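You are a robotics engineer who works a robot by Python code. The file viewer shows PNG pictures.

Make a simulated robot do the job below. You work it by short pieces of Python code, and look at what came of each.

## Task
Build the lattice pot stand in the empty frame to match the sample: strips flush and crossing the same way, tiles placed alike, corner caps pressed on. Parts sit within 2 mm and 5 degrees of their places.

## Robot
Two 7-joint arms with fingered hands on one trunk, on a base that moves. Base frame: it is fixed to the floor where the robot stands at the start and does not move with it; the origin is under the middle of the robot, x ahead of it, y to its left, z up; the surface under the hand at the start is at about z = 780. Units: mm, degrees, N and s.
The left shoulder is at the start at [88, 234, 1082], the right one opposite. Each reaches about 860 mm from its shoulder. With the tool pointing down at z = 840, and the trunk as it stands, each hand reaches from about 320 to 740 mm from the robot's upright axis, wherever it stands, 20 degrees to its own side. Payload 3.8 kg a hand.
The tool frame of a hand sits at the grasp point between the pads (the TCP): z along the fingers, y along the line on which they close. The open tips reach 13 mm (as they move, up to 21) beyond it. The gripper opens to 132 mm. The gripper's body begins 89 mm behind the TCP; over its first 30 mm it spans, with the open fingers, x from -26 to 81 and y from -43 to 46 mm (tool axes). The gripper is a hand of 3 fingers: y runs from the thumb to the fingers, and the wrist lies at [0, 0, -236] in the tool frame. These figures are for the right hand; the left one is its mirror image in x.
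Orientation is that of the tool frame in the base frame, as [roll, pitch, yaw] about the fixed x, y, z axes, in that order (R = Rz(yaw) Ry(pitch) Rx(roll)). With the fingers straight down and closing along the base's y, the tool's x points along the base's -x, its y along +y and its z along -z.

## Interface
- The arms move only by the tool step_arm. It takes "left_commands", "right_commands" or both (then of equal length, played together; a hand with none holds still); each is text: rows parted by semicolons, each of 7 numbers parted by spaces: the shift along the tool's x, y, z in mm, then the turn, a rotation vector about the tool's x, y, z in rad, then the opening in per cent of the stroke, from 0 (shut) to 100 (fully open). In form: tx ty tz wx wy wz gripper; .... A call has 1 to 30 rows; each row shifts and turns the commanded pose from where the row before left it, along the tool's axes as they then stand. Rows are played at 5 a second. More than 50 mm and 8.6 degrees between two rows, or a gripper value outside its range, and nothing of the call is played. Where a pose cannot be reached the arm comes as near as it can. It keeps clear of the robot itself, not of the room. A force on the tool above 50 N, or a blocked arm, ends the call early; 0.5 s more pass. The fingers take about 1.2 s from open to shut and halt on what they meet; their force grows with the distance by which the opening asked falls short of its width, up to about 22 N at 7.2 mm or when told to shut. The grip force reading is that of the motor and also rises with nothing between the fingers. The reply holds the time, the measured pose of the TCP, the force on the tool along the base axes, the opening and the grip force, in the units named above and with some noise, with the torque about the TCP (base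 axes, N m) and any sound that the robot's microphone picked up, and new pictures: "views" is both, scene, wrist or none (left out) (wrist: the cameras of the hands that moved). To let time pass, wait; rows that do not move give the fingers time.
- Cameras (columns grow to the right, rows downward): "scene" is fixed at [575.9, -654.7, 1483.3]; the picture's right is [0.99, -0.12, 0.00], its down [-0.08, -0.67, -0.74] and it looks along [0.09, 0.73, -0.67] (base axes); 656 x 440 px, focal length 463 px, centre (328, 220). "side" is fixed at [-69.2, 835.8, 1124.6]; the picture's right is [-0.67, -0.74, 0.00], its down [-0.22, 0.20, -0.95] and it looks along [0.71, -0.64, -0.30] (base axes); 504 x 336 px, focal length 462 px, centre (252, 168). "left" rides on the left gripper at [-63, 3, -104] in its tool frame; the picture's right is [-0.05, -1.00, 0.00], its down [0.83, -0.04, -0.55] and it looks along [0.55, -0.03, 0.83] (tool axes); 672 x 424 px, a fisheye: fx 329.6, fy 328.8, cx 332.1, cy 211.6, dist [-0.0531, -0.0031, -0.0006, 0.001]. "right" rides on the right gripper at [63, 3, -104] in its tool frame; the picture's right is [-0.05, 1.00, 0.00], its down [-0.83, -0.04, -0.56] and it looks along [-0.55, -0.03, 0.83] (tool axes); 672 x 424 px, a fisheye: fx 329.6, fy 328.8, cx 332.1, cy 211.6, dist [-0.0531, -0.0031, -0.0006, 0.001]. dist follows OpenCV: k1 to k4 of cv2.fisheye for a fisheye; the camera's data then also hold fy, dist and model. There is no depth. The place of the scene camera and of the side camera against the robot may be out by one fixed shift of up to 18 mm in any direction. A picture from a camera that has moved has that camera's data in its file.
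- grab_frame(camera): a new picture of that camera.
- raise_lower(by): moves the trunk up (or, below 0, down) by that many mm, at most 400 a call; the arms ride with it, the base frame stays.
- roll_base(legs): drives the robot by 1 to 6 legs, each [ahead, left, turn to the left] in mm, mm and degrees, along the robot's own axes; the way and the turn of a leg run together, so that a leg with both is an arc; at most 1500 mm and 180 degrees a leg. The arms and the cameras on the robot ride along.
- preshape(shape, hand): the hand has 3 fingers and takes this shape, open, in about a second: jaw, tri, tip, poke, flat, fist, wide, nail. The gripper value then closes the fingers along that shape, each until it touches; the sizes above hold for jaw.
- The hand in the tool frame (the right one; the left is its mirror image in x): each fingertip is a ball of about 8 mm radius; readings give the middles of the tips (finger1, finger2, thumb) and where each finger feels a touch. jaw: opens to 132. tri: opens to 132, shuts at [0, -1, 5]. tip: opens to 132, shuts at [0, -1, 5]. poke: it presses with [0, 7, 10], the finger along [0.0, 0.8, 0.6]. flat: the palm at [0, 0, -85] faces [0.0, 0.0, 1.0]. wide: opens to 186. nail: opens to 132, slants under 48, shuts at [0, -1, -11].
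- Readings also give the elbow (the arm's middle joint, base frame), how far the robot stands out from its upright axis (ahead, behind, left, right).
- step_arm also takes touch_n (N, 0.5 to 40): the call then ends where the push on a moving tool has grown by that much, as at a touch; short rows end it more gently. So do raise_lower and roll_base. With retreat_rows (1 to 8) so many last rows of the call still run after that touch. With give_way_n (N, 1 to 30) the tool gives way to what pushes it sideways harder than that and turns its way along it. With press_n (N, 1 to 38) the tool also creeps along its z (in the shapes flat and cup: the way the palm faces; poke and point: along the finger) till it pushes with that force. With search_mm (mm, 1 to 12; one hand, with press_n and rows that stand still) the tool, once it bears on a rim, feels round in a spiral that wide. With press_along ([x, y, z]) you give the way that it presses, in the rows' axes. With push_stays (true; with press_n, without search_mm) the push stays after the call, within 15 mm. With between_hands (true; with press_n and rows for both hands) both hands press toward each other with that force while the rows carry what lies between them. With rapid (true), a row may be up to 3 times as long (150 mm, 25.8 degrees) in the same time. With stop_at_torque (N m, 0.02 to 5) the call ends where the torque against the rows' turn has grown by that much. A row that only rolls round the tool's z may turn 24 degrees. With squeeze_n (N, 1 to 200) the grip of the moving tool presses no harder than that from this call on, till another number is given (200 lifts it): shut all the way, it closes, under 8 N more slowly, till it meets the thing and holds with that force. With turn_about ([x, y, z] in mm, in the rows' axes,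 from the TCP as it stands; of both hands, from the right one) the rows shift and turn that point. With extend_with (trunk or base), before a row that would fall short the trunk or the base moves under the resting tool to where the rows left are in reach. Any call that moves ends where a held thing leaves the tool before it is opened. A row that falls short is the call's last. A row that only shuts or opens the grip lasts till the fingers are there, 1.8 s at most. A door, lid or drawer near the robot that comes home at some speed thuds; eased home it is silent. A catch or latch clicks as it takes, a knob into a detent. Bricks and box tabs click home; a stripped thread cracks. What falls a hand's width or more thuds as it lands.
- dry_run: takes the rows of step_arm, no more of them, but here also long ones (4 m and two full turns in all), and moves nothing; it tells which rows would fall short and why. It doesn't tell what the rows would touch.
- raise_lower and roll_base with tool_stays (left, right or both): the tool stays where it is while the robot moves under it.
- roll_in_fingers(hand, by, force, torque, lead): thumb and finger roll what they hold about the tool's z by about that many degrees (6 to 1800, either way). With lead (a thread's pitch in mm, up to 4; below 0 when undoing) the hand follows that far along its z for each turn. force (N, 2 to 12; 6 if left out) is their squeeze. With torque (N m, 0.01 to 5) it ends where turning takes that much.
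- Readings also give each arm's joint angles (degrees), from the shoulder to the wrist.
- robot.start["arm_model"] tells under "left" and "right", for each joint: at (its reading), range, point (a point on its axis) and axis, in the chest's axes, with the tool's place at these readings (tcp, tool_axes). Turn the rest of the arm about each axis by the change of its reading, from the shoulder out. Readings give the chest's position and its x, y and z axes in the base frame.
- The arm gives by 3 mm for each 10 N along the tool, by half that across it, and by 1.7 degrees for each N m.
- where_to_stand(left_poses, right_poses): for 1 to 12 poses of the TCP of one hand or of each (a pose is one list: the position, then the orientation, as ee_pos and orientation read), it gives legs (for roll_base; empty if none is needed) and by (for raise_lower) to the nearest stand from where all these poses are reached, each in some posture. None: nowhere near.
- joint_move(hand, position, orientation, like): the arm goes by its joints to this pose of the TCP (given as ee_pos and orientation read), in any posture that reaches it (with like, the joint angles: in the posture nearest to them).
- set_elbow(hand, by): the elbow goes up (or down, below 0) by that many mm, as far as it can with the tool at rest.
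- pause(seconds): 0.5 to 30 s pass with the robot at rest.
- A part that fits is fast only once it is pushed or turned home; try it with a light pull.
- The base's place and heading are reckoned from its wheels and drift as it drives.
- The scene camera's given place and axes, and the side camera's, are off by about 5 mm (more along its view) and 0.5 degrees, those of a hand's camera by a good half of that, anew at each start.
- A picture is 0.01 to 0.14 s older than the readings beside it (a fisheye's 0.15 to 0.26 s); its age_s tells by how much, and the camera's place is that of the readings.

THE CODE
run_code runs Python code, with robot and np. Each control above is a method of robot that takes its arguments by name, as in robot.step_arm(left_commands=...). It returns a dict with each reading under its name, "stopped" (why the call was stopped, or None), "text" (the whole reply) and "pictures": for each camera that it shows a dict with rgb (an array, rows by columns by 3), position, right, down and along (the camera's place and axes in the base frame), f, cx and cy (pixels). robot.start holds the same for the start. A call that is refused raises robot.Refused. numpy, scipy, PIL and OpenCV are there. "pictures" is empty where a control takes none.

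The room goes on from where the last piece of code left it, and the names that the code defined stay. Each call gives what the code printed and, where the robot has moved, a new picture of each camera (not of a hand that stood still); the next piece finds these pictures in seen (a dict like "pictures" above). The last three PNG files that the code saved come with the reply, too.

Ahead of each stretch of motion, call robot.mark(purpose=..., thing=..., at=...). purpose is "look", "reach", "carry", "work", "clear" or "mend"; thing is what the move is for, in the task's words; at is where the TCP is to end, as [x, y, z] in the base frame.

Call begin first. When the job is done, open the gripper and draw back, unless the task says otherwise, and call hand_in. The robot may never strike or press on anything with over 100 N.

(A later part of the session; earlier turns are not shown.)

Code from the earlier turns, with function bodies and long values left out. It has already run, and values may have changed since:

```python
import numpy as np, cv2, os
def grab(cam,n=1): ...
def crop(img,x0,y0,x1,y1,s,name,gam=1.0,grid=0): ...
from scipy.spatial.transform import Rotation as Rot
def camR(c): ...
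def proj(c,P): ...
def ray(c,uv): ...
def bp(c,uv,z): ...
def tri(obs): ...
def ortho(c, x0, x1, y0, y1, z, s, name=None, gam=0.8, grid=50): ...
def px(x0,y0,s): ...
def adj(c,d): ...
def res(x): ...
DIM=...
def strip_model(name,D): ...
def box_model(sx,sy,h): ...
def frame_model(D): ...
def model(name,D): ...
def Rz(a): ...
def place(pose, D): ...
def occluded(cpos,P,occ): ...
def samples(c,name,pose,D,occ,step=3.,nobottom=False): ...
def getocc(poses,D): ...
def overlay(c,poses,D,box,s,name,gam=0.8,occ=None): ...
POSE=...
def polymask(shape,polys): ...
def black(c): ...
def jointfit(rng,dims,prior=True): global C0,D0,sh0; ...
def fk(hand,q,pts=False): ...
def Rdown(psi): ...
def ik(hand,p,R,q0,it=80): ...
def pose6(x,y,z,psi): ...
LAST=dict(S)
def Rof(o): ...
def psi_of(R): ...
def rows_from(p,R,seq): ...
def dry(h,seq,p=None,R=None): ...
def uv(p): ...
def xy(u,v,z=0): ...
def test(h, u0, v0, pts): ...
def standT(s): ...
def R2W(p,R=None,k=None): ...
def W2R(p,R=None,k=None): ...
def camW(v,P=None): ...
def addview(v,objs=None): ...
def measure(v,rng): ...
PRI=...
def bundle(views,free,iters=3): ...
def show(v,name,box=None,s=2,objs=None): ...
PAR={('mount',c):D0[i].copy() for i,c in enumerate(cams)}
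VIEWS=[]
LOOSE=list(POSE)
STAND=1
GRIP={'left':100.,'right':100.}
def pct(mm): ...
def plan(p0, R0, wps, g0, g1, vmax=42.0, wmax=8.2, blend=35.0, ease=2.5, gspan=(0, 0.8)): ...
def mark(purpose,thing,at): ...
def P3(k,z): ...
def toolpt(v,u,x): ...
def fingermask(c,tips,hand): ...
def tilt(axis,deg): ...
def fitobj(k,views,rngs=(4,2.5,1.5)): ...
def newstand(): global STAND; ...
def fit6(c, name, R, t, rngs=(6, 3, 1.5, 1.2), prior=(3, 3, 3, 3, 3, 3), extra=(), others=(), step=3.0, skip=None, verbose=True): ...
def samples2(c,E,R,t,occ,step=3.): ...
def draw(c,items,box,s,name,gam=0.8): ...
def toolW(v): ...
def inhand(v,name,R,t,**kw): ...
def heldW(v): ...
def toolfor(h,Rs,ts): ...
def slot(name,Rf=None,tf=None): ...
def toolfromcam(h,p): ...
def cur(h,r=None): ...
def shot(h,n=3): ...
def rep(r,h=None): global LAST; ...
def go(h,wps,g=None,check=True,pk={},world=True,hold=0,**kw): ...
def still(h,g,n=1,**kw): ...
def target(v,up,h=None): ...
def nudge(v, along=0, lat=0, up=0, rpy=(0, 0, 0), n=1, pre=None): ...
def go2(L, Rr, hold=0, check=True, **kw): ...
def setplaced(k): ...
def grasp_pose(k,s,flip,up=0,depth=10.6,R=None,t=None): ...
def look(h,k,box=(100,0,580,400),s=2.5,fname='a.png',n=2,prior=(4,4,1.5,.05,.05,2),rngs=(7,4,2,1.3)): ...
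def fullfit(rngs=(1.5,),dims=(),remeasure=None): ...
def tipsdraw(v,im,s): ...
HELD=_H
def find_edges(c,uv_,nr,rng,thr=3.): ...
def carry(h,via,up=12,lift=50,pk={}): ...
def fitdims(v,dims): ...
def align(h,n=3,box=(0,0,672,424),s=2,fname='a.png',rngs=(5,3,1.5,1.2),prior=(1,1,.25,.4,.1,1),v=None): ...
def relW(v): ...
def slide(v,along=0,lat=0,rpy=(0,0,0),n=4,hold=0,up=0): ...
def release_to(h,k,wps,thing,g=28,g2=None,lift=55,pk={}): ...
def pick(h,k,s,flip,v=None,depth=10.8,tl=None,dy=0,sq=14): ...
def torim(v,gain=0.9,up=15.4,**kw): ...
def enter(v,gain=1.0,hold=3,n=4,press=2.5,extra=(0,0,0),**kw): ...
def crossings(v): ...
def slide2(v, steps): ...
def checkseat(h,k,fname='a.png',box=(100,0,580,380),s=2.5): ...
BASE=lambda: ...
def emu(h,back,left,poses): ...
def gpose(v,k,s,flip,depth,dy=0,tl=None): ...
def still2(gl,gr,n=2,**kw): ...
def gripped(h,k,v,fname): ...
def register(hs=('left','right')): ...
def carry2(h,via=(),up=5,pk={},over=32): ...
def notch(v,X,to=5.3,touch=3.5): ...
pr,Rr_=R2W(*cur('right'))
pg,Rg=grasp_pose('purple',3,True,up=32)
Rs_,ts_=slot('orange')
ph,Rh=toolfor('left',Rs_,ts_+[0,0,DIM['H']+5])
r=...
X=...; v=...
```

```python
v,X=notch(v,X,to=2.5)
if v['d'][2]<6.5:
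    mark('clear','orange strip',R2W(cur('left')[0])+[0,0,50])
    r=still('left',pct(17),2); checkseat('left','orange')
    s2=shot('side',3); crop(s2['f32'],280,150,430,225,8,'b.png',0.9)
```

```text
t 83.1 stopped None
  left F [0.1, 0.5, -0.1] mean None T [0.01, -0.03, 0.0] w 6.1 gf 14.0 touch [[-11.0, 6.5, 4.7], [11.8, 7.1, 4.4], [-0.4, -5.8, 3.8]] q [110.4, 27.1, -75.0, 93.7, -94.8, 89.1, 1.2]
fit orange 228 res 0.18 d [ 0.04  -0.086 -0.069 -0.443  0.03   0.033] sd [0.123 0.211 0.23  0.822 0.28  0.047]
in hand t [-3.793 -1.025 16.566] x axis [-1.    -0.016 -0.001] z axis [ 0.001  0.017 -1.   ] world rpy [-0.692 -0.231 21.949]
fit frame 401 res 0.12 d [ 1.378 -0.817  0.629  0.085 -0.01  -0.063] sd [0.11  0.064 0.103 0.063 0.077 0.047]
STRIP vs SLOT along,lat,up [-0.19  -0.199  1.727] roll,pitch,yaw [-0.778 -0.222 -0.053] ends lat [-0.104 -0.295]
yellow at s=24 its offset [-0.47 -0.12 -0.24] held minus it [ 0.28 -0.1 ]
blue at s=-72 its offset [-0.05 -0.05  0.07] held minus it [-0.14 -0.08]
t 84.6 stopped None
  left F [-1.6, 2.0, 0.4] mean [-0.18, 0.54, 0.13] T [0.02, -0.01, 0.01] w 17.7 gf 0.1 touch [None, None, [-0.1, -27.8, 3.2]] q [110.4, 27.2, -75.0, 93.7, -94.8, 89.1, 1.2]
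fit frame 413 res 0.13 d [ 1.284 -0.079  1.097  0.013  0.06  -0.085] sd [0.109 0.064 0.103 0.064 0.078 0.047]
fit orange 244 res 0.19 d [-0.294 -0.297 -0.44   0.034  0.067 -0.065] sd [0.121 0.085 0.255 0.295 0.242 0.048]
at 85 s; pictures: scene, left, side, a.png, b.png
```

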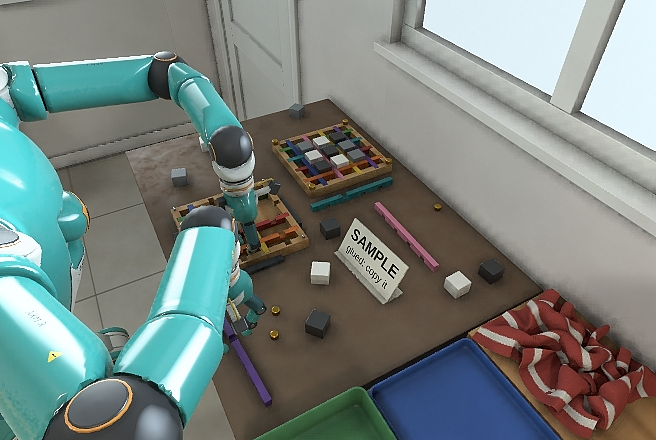

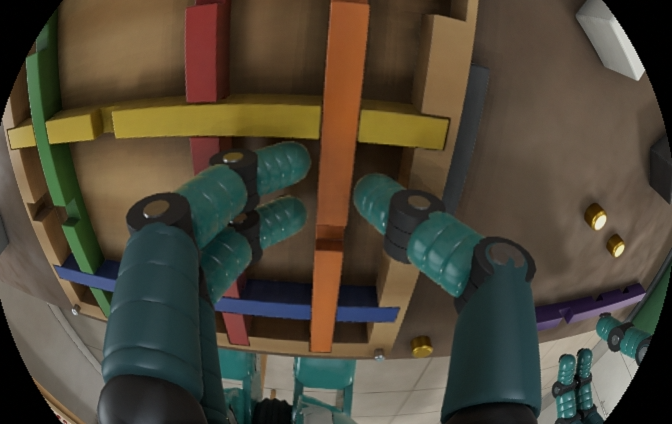

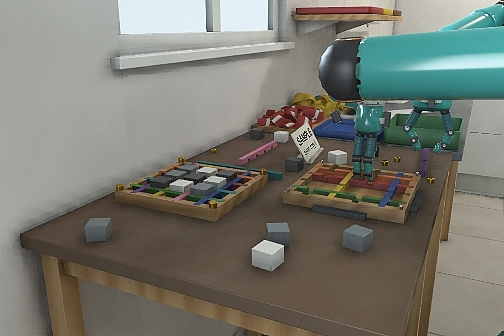

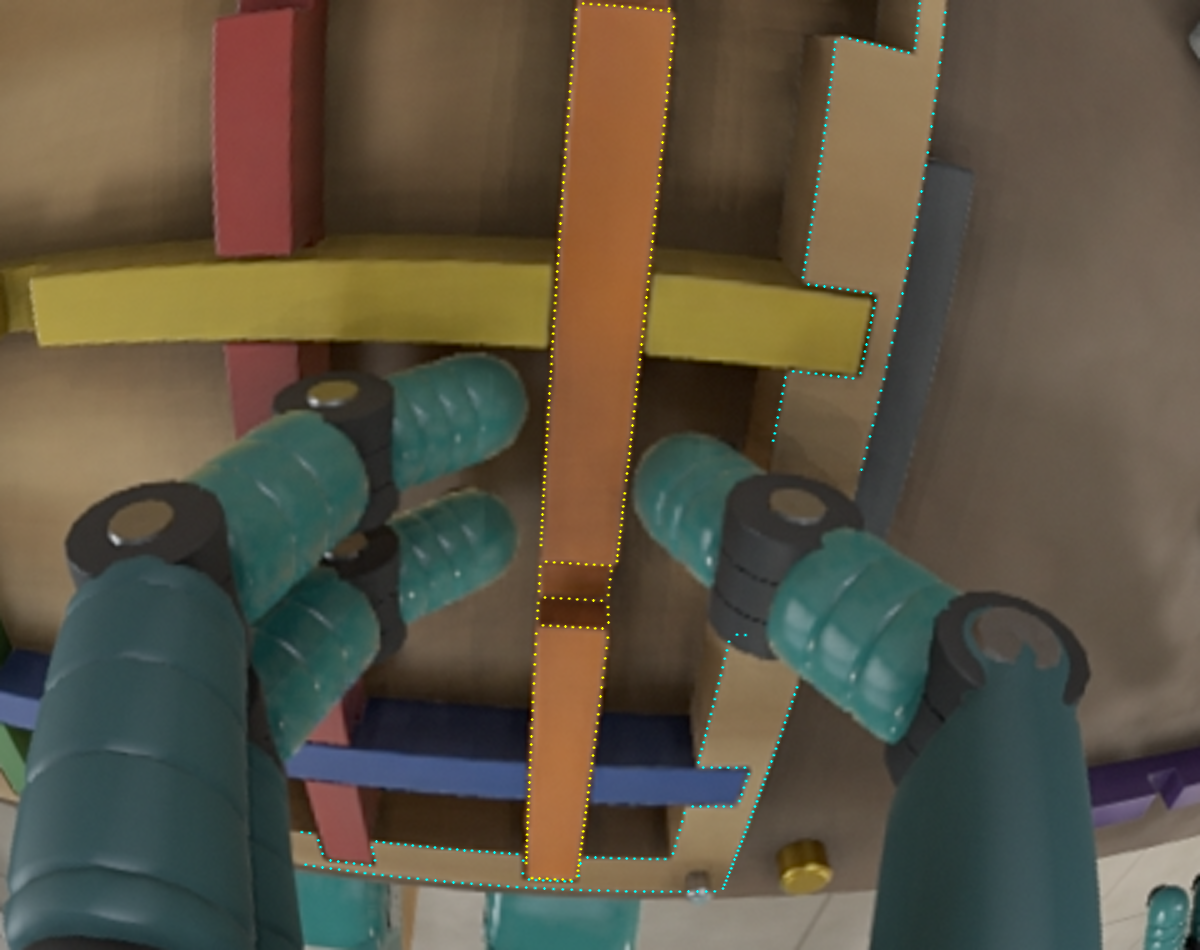

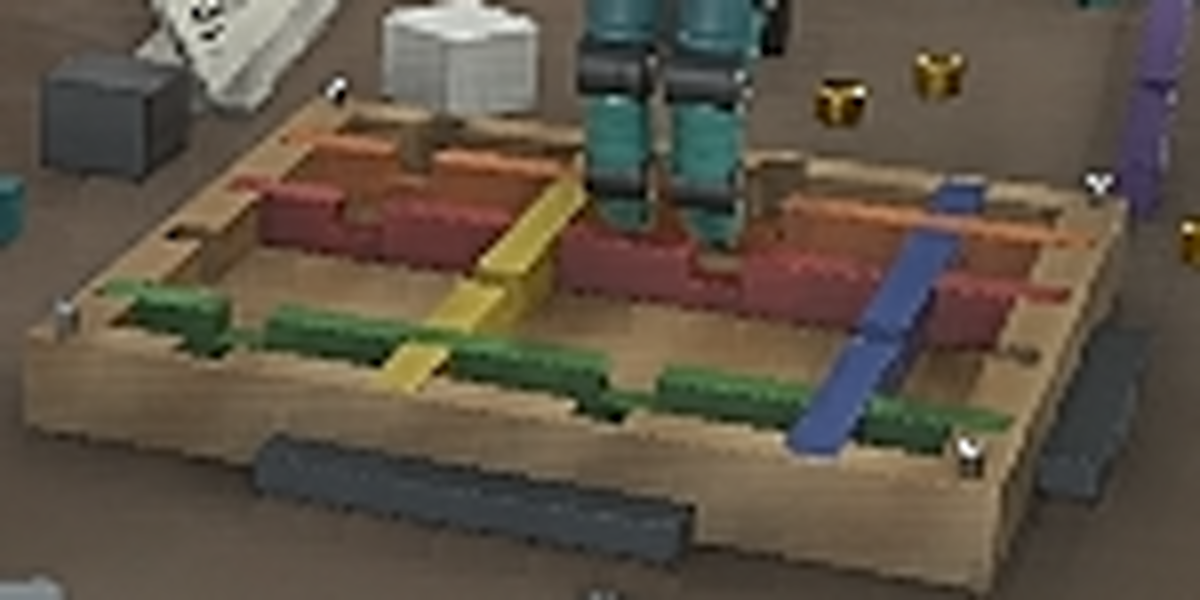

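```python
setplaced('orange'); del HELD['left']
PRI['jit']=lambda k:np.array([1.3,1.3,1.3,.1,.1,.1])
def camT(c): return camR(c).T,np.array(c['position'])
def look2(h,k,box=(0,0,672,424),s=2,fname='a.png',n=2,rngs=(7,4,2,1.3),mask=None):
    v=shot(h,n); c0=camW(v)
    if mask is not None: v['mask']|=mask
    addview(v)
    for rng in(6,4,2.5,1.5):
        measure(v,rng); e=bundle([v],[('jit',v['id'])])
    c=camW(v); R,t=place(POSE[k],DIM)
    oth=[(*place(POSE[o],DIM),model(o,DIM)[1]) for o in LOOSE if o!=k]
    R,t=fit6(c,k,R,t,rngs=rngs,prior=(4,4,.3,.05,.05,2),others=oth)
    if fname: draw(c,[(k,R,t)]+[(o,*place(POSE[o],DIM)) for o in LOOSE if o!=k],box,s,fname)
    print('jit',PAR['jit',v['id']],e)
    A=camT(c0)[0]@camT(c)[0].T; u=dict(v); del u['id']; u['obj']=(A@R,camT(c0)[1]+A@(t-camT(c)[1])); u['vid']=v['id']
    return u
vr=look2('right','purple')
gr=gpose(vr,'purple',3,True,11.2); print(gr[0],R2W(cur('right')[0]))
```

```text
fit purple 132 res 0.13 d [-0.212 -0.05   0.026 -0.    -0.001  0.051] sd [0.247 0.069 0.293 0.05  0.05  0.074]
jit [ 2.265  1.435  1.494 -0.023  0.051 -0.008] [0.34]
[ 467.979 -208.815  796.645] [ 464.092 -207.564  828.648]
at 85 s; pictures: a.png
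```

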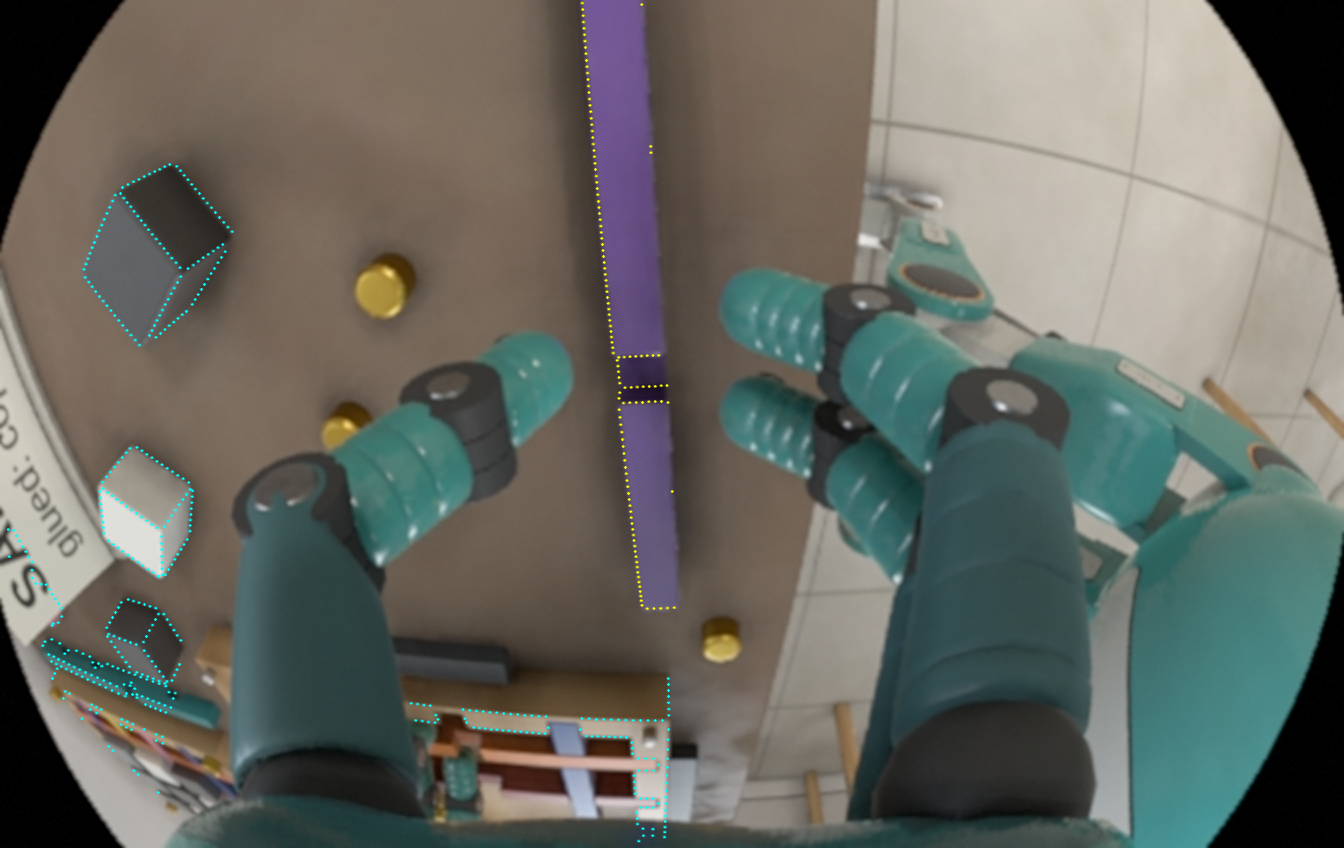

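```python
def grip1(h,k,v,gp,sq=14,thing=None):
    mark('reach',thing or k+' strip',gp[0])
    r=go(h,[gp],pk=dict(vmax=12,ease=1.5),touch_n=4)
    if r is None or r['stopped']: return None
    r=still(h,0,2,squeeze_n=sq)
    # on the table: its height against the camera follows from the other things in view
    w=shot(h,3); c0=camW(w); addview(w,[o for o in LOOSE if o!=k])
    for rng in(6,4,2.5,1.5):
        measure(w,rng); e=bundle([w],[('jit',w['id'])])
    c=camW(w); A=camT(c0)[0]@camT(c)[0].T; R,t=place(POSE[k],DIM); R=A@R; t=camT(c0)[1]+A@(t-camT(c)[1]); print('jit',PAR['jit',w['id']],e)
    w=dict(w); del w['id']
    Rs,ts=inhand(w,k,R,t,rngs=(9,6,3,1.5,1.2),prior=(3,3,.4,.7,.08,2))
    draw(camW(w),[(k,Rs,ts)],(220,0,440,400),2,'b.png')
    LOOSE.remove(k)
    for w_ in VIEWS:
        w_['objs']=[o for o in w_['objs'] if o!=k]; w_['M']=[m for m in w_['M'] if m[0]!=k]
    return w
w=grip1('right','purple',vr,gr)
if w and all(x is not None for x in LAST['right_touch']):
    fullfit((1.5,),remeasure=VIEWS[-2:]); print(PAR['stand',STAND],POSE['frame'],PAR['mount','left'],PAR['mount','right'])
    pl,Rl=R2W(*cur('left')); pr,Rr_=R2W(*cur('right'))
    Rs_,ts_=slot('purple'); ph,Rh=toolfor('right',Rs_,ts_+[0,0,DIM['H']+5])
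    mark('carry','purple strip',ph-[0,0,20])
    r=go2(dict(wps=[(pl+[0,0,60],Rl),(xy(590,110,880),Rdown(202))],g=pct(20),pk=dict(gspan=(.3,.8))),dict(wps=[(pr+[0,0,55],Rr_),(ph+[0,0,32],Rh),(ph,Rh)],delay=1),hold=2)
    if r: v=align('right'); X=crossings(v)
```

```text
t 86.4 stopped None
  right F [0.9, 0.6, 0.2] mean None T [-0.03, -0.02, -0.01] w 29.5 gf 0.1 touch None q [86.3, 96.7, -70.4, 141.4, 85.1, -73.6, -115.9]
  rows 4 uvz [ 356.7 -367.3  795.3] psi 295.7 err [ 0.3   1.9  -1.32] [ 0.12  0.01 -0.04]
t 88.1 stopped None
  right F [0.8, -0.1, -0.6] mean [-0.1, -0.15, -0.13] T [0.04, 0.04, 0.02] w 8.7 gf 13.2 touch [[12.4, 5.5, 3.8], [-11.0, 5.7, 5.2], [-0.5, -5.5, 4.1]] q [86.3, 96.7, -70.4, 141.4, 85.1, -73.6, -115.8]
jit [ 2.427  0.185  0.055  0.028  0.1   -0.089] [0.4]
fit purple 209 res 0.18 d [-0.104 -0.569  0.22  -0.18  -0.008 -1.475] sd [0.303 0.171 0.333 0.647 0.078 0.049]
in hand t [ 2.761  0.011 14.817] x axis [-1.    -0.028  0.001] z axis [-0.001  0.003 -1.   ] world rpy [ -0.214  -0.038 114.15 ]
resid px [0.1, 0.15, 0.14, 0.23, 0.17, 0.22, 0.22, 0.23, 0.18, 0.14, 0.21, 0.31, 0.24, 0.3, 0.34, 0.38]
[ 0.96  -0.384 -0.188] [455.048  91.169  22.122] [ 1.411 -0.628  3.857  0.266  0.144 -0.118] [ 3.775  2.41  -0.577  0.117  0.172 -0.266]
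t 91.1 stopped None
  left F [1.1, -0.6, 0.0] mean [-0.07, -0.42, 0.03] T [-0.01, 0.0, 0.01] w 19.3 gf 0.1 touch None q [106.1, 60.4, -66.6, 86.3, -88.1, 94.3, -40.1]
  right F [0.5, -0.6, -0.5] mean [0.09, 0.16, -0.11] T [-0.01, 0.02, 0.0] w 7.7 gf 13.8 touch [[11.5, 4.5, 5.2], [-11.2, 4.7, 4.4], [0.6, -7.2, 3.8]] q [110.4, 36.2, -74.7, 87.4, 88.3, -88.5, -106.7]
  rows {'left': 10, 'right': 12}
fit purple 192 res 0.29 d [-0.332 -0.005  0.023 -0.053  0.022 -0.022] sd [0.258 0.11  0.226 0.392 0.094 0.054]
in hand t [ 3.093  0.015 14.794] x axis [-1.    -0.028  0.002] z axis [-0.002  0.004 -1.   ] world rpy [  0.018   0.235 112.316]
fit frame 411 res 0.12 d [ 1.868 -0.122  0.082  0.     0.08   0.155] sd [0.063 0.123 0.102 0.075 0.073 0.046]
STRIP vs SLOT along,lat,up [ 0.458  1.533 18.466] roll,pitch,yaw [-0.062  0.236  0.039] ends lat [1.462 1.604]
red at s=-24 its offset [-0.35  0.01 -0.08] held minus it [0.81 1.51]
green at s=72 its offset [-0.4   0.31 -0.03] held minus it [0.86 1.27]
orange at s=-72 its offset [ 0.38  0.26 -0.03] held minus it [0.07 1.22]
at 91 s; pictures: scene, right, left, side, b.png, a.png
```

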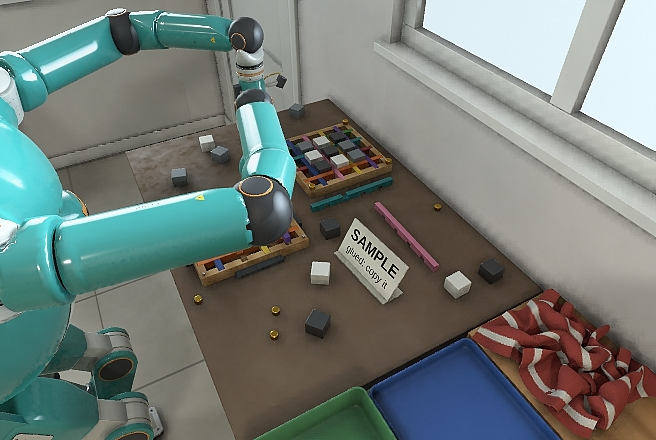

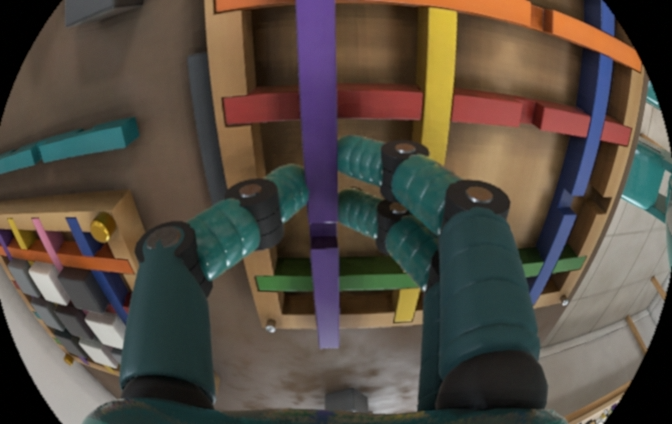

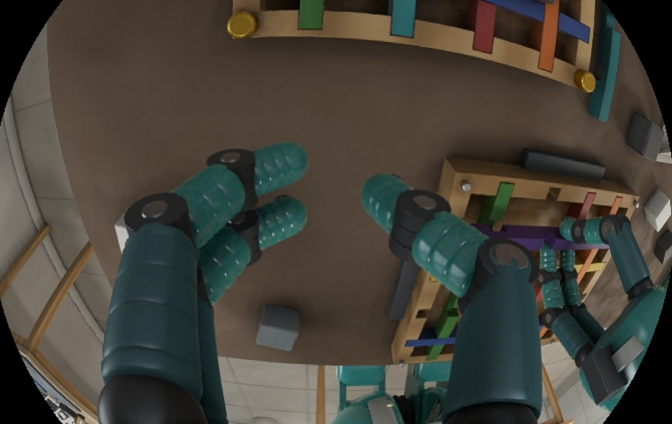

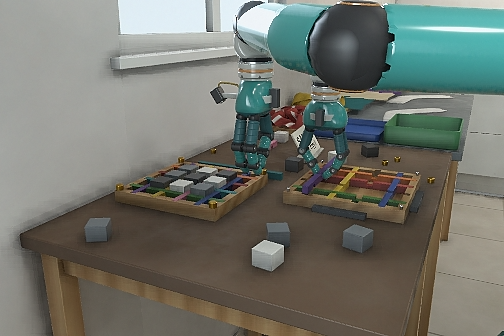

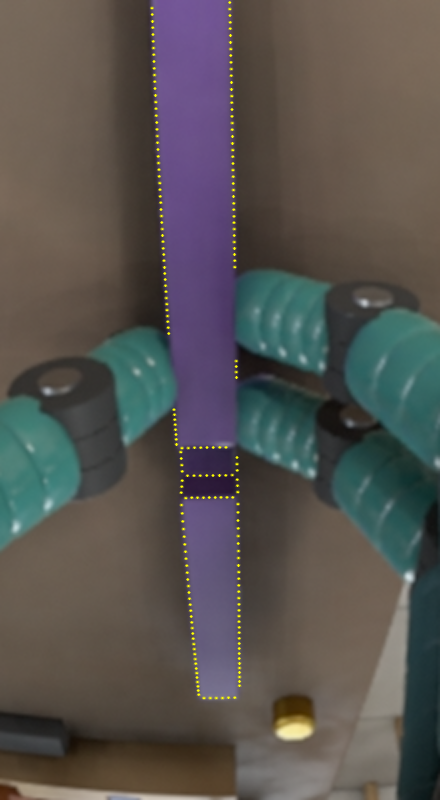

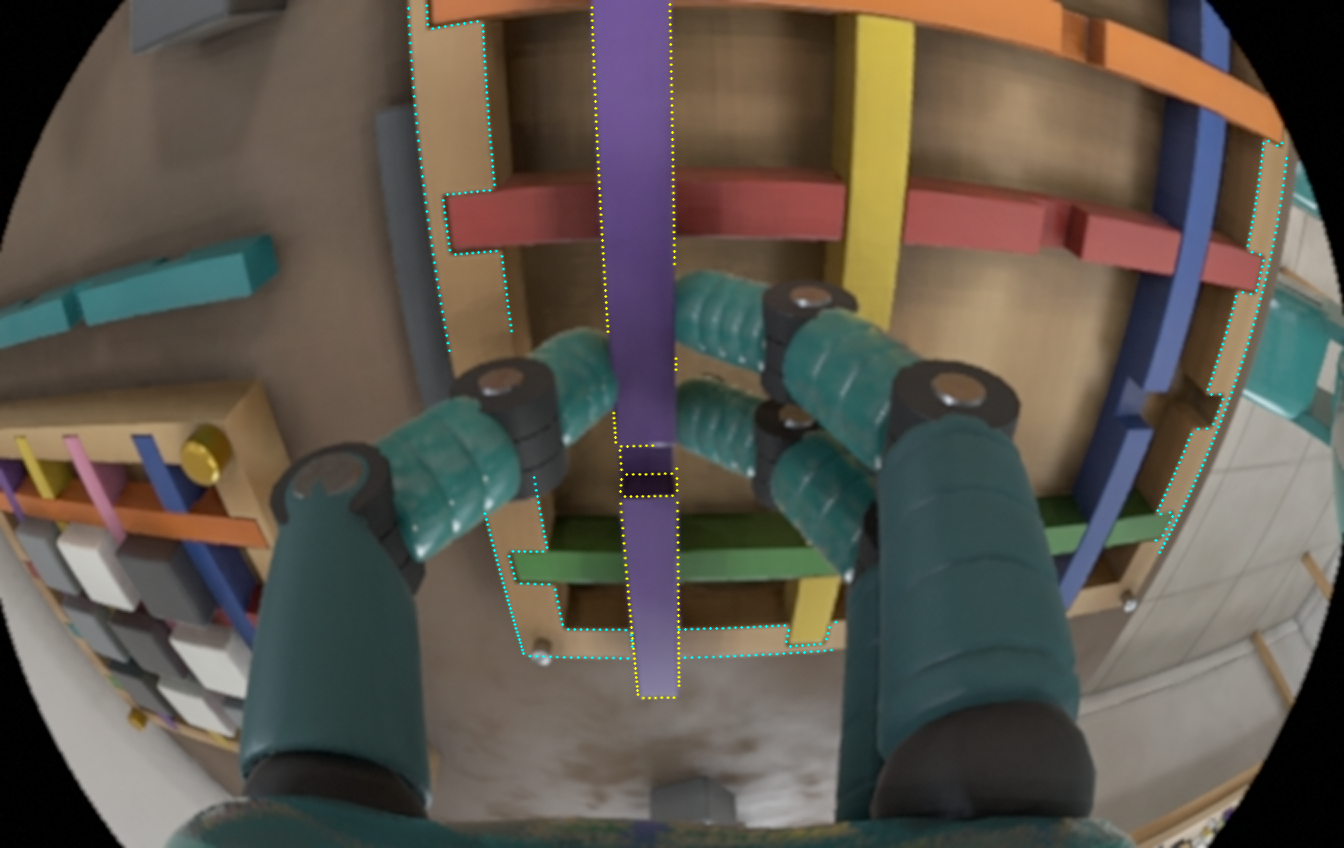

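```python
def heldfrom(w,k,R,t,prior=(3,3,.3,.7,.08,2),rngs=(9,6,3,1.5,1.2)):
    c=camW(w); Rs,ts=fit6(c,k,R,t,rngs=rngs,prior=prior); Rc,tc=camT(c)
    u=dict(w); u.pop('id',None); c0=camW(u); R0,t0=camT(c0); p,Rt=toolW(u)
    A=R0@Rc.T; HELD[w['cam']]=(k,Rt.T@A@Rs,Rt.T@(t0+A@(ts-tc)-p)); print('held',HELD[w['cam']][2])
heldfrom(VIEWS[-1],'purple',*place(POSE['purple']+[0,0,-1.4],DIM))
v=align('right',v=v,fname=None)
v['d']=v['d']+[0.2,-0.15,0]
v=torim(v,gain=1.0,fname=None); X=crossings(v)
```

```text
fit purple 209 res 0.19 d [-0.126 -0.447  0.122 -0.174 -0.008 -0.048] sd [0.26  0.169 0.267 0.647 0.078 0.049]
held [ 2.365  0.067 15.223]
fit purple 193 res 0.32 d [-0.41  -0.087  0.051 -0.057  0.02  -0.062] sd [0.257 0.11  0.225 0.392 0.093 0.055]
in hand t [ 2.778 -0.008 15.171] x axis [-1.    -0.028  0.001] z axis [-0.001  0.004 -1.   ] world rpy [  0.036   0.217 112.325]
fit frame 411 res 0.12 d [ 1.868 -0.122  0.082  0.     0.08   0.155] sd [0.063 0.123 0.102 0.075 0.073 0.046]
STRIP vs SLOT along,lat,up [ 0.773  1.52  18.088] roll,pitch,yaw [-0.044  0.217  0.047] ends lat [1.434 1.606]
t 92.3 stopped None
  right F [-0.2, 0.4, 0.2] mean [-0.39, -0.1, -0.44] T [0.0, 0.0, 0.01] w 7.6 gf 13.7 touch [[11.7, 4.4, 4.2], [-10.7, 6.3, 4.6], [-0.5, -7.2, 4.1]] q [110.3, 36.2, -74.8, 87.2, 88.2, -88.3, -106.9]
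fit purple 187 res 0.32 d [-0.183 -0.678  0.065 -0.008  0.027 -0.141] sd [0.251 0.109 0.23  0.389 0.097 0.057]
in hand t [ 2.98  -0.681 15.103] x axis [-1.    -0.03   0.002] z axis [-0.002  0.004 -1.   ] world rpy [ -0.055   0.125 112.107]
fit frame 357 res 0.12 d [-0.912 -1.411 -0.343  0.006  0.073  0.115] sd [0.068 0.185 0.12  0.079 0.083 0.051]
STRIP vs SLOT along,lat,up [ 0.334 -0.357 16.398] roll,pitch,yaw [-0.128  0.132 -0.129] ends lat [-0.122 -0.592]
red at s=-24 its offset [-0.26 -0.15  0.02] held minus it [ 0.59 -0.15]
green at s=72 its offset [-0.29 -0.18  0.02] held minus it [ 0.62 -0.34]
orange at s=-72 its offset [-0.39  0.18 -0.02] held minus it [ 0.72 -0.37]
at 92 s; pictures: scene, side
```

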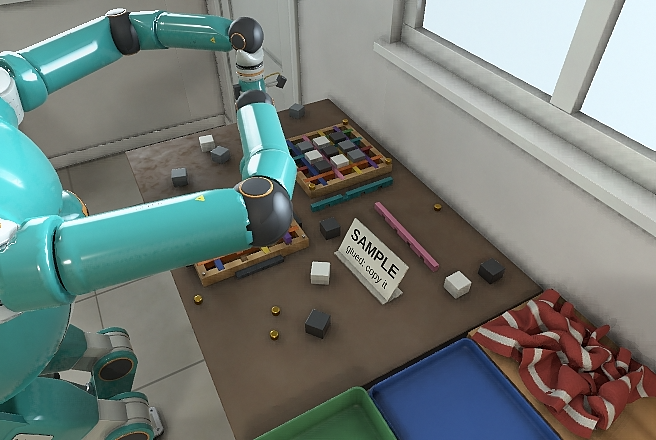

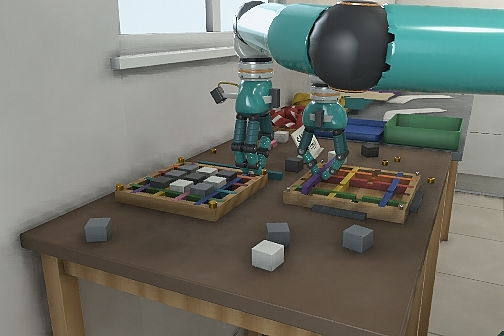

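```python
v=enter(v,extra=(-0.15,0.05,0)); X=crossings(v)
```

```text
t 93.9 stopped None
  right F [-0.6, 1.0, -0.1] mean [-0.66, 0.49, -0.05] T [-0.04, -0.03, 0.02] w 7.7 gf 13.8 touch [[12.9, 5.3, 4.0], [-10.8, 4.6, 4.3], [0.2, -6.8, 4.3]] q [109.7, 36.1, -75.0, 87.2, 87.7, -87.8, -107.0]
fit purple 182 res 0.31 d [-0.337  0.006  0.616 -0.254  0.696  0.152] sd [0.412 0.234 0.475 0.894 0.481 0.062]
in hand t [ 3.315 -0.663 14.487] x axis [-1.    -0.028  0.014] z axis [-0.014  0.008 -1.   ] world rpy [ -0.223   0.895 112.318]
fit frame 410 res 0.12 d [ 1.576 -0.77   0.928 -0.056  0.131  0.152] sd [0.062 0.118 0.098 0.074 0.07  0.046]
STRIP vs SLOT along,lat,up [-0.68  -0.062 10.936] roll,pitch,yaw [-0.354  0.84   0.043] ends lat [-0.141  0.016]
red at s=-24 its offset [-0.35  0.05 -0.15] held minus it [-0.32 -0.13]
green at s=72 its offset [-0.38 -0.09 -0.01] held minus it [-0.31  0.08]
orange at s=-72 its offset [ 0.35  0.27 -0.05] held minus it [-1.02 -0.38]
at 94 s; pictures: scene, right, side, a.png
```

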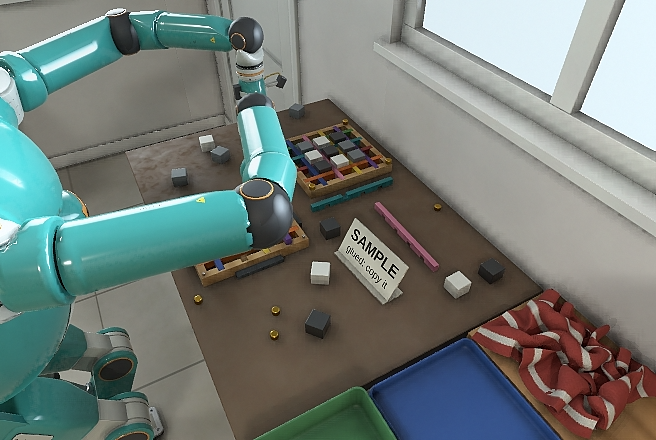

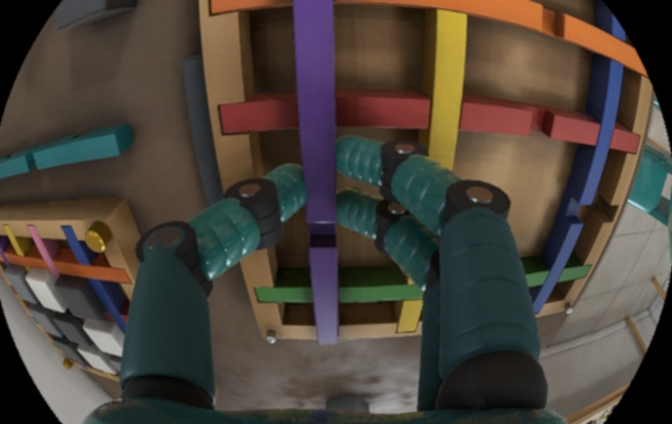

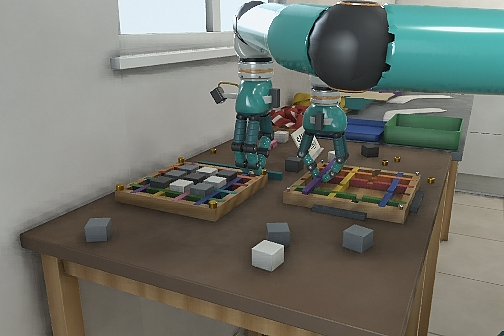

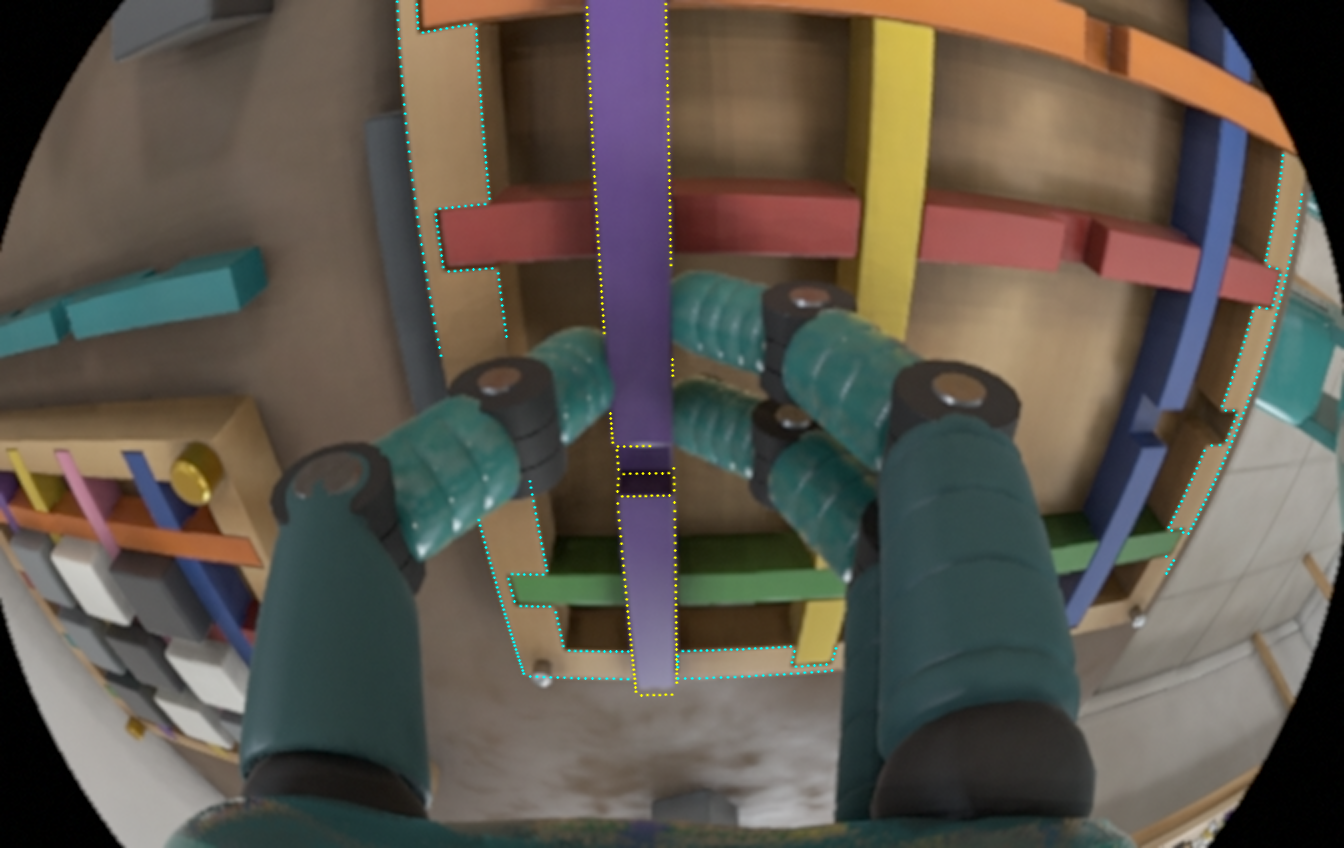

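```python
Rs,ts=heldW(v); Rs=Rs@Rot.from_euler('y',1.2,degrees=True).as_matrix()
inhand(v,'purple',Rs,ts,rngs=(5,3,1.5,1.2),prior=(.5,1,.3,.5,2,1))
v=align('right',v=v,prior=(.3,1,.2,.5,1,1),box=(240,200,420,360),s=6); X=crossings(v)
s2=shot('side',3); Rs,ts=relW(v)
crop(s2['f32'],280,150,400,215,10,'b.png',0.9)
vl=shot('left',2); crop(vl['f32'],440,150,660,300,6,'c.png',0.8)
```

```text
fit purple 191 res 0.23 d [ 0.065 -0.004  0.104 -0.031  0.266 -0.082] sd [0.25  0.131 0.248 0.483 0.249 0.056]
in hand t [ 3.246 -0.667 14.385] x axis [-0.999 -0.029  0.04 ] z axis [-0.04   0.008 -0.999] world rpy [ -0.257   2.362 112.231]
fit purple 190 res 0.21 d [-0.009 -0.004  0.032 -0.028  0.018 -0.001] sd [0.189 0.13  0.173 0.483 0.239 0.055]
in hand t [ 3.254 -0.671 14.353] x axis [-0.999 -0.029  0.04 ] z axis [-0.04   0.008 -0.999] world rpy [ -0.285   2.379 112.23 ]
fit frame 411 res 0.12 d [ 1.575 -0.77   0.929 -0.055  0.13   0.152] sd [0.062 0.118 0.098 0.074 0.07  0.046]
STRIP vs SLOT along,lat,up [-0.618 -0.07  11.067] roll,pitch,yaw [-0.414  2.325 -0.049] ends lat [ 0.018 -0.159]
red at s=-24 its offset [-0.35  0.04 -0.15] held minus it [-0.24 -0.09]
green at s=72 its offset [-0.38 -0.09 -0.01] held minus it [-0.29 -0.04]
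orange at s=-72 its offset [ 0.35  0.27 -0.05] held minus it [-0.91 -0.27]
at 94 s; pictures: a.png, b.png, c.png
```

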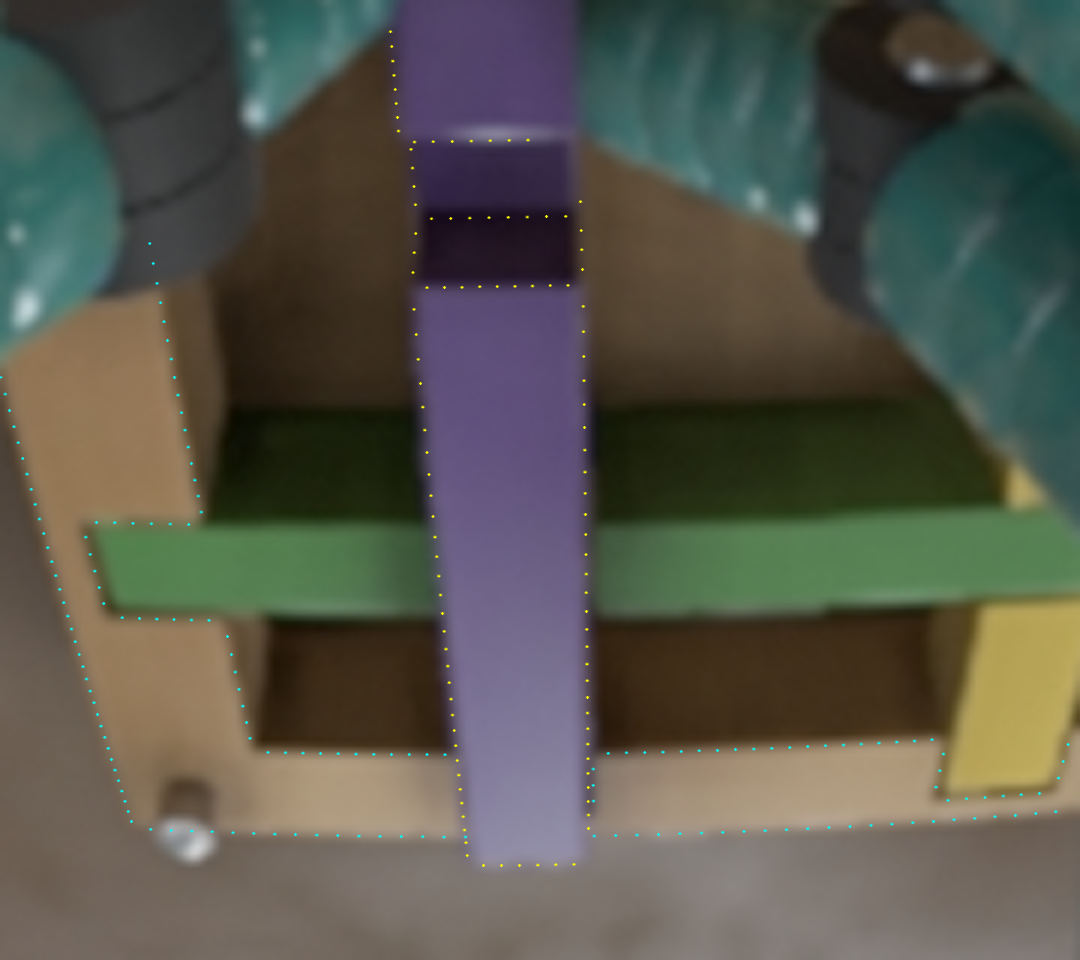

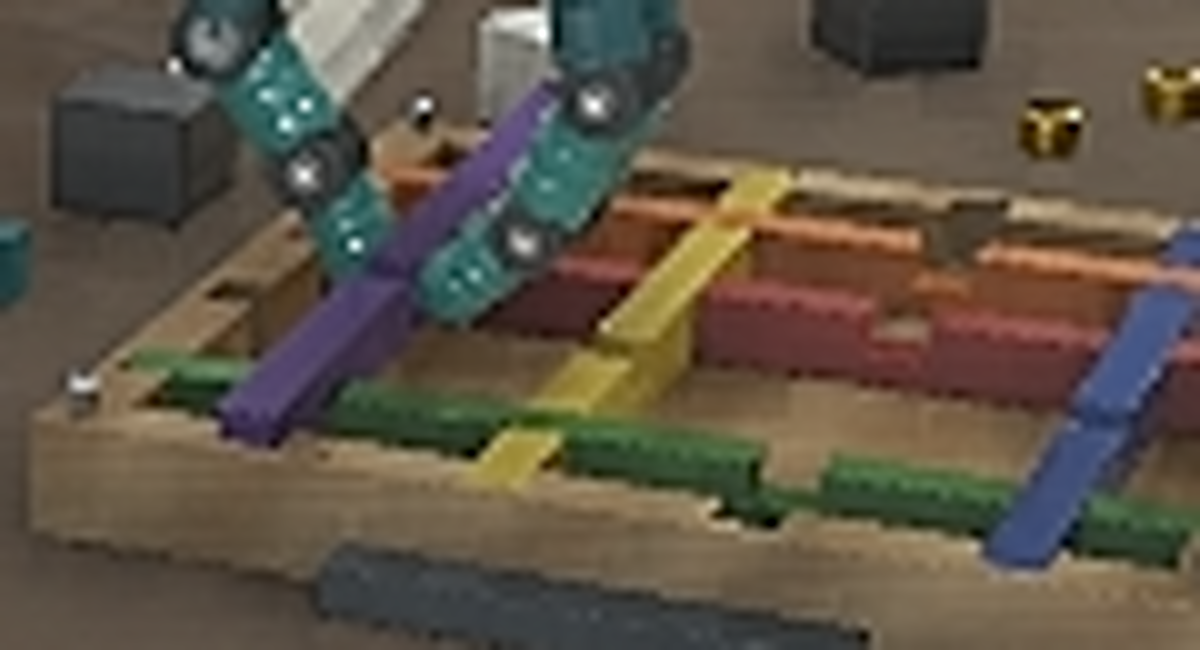

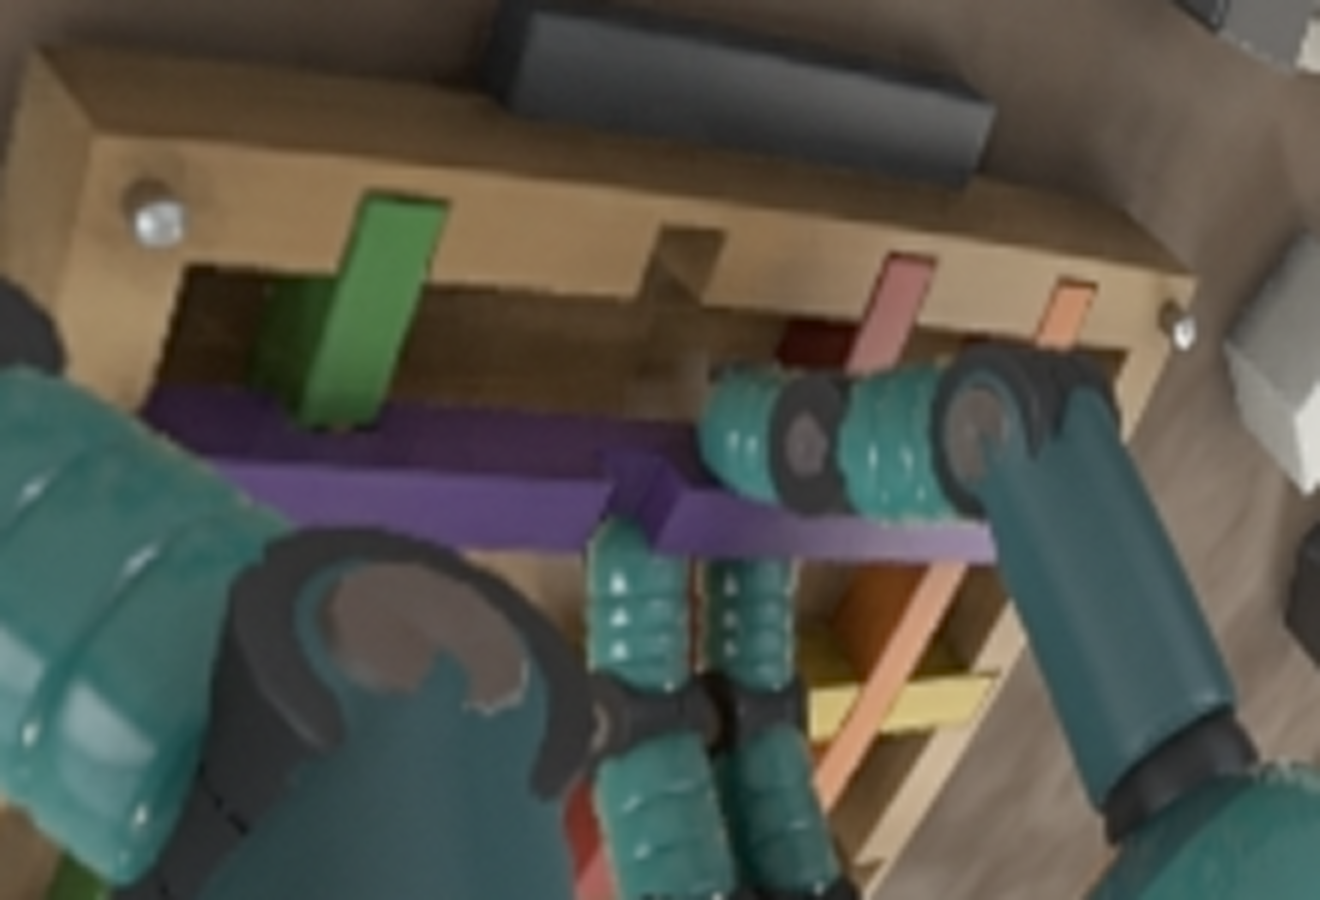

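```python
mark('work','purple strip',target(v,0)[0])
rows=slide(v,0.7,0.05,(0,0,0),n=2)
def seqrows(v,steps):
    h=v['cam']; Rs,ts,Rf,tf=v['fit']; Rg,tg=slot(HELD[h][0],Rf,tf); p,R=toolW(v); seq=[]
    for a,l,u,pit,y in steps:
        dR=Rg@Rot.from_euler('xyz',[0,pit,y],degrees=True).as_matrix()@Rg.T; seq.append((ts+dR@(p-ts)+Rg@np.array([a,l,u]),dR@R,GRIP[h]))
    return {h+'_commands':rows_from(p,R,seq)}
r=robot.step_arm(**seqrows(v,[(.35,0,0,0,0),(.7,.05,0,0,0),(.7,.05,0,-.4,0),(.7,.05,0,-.8,0),(.7,.05,0,-1.2,0),(.7,.05,0,-1.2,0),(.7,.05,0,-1.2,0)]),touch_n=4); rep(r,'right')
v=align('right',prior=(.5,1,.3,.5,2,1),rngs=(8,5,3,1.5,1.2),box=(240,200,420,360),s=5); X=crossings(v)
```

```text
t 95.5 stopped None
  right F [0.2, -0.1, -0.4] mean [0.17, -0.09, 0.01] T [0.01, 0.04, -0.01] w 7.8 gf 13.6 touch [[13.0, 5.5, 4.6], [-11.0, 5.0, 5.1], [0.3, -7.3, 4.1]] q [109.2, 36.7, -74.6, 87.8, 87.6, -87.1, -107.1]
fit purple 199 res 0.25 d [-0.164 -0.028  0.029 -0.059 -0.913 -0.27 ] sd [0.249 0.131 0.248 0.482 0.262 0.054]
in hand t [ 3.417 -0.693 14.317] x axis [-0.999 -0.034  0.024] z axis [-0.024  0.01  -1.   ] world rpy [ -0.425   0.365 111.798]
fit frame 383 res 0.11 d [ 0.741 -0.431 -0.206 -0.01   0.085 -0.07 ] sd [0.069 0.156 0.112 0.076 0.081 0.049]
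STRIP vs SLOT along,lat,up [-0.111  0.217 10.539] roll,pitch,yaw [-0.51   0.354 -0.254] ends lat [ 0.679 -0.245]
red at s=-24 its offset [-0.29 -0.   -0.11] held minus it [0.18 0.33]
green at s=72 its offset [-0.41 -0.1   0.  ] held minus it [ 0.3  -0.01]
orange at s=-72 its offset [-0.41  0.21 -0.04] held minus it [0.3  0.33]
at 96 s; pictures: scene, side, a.png
```

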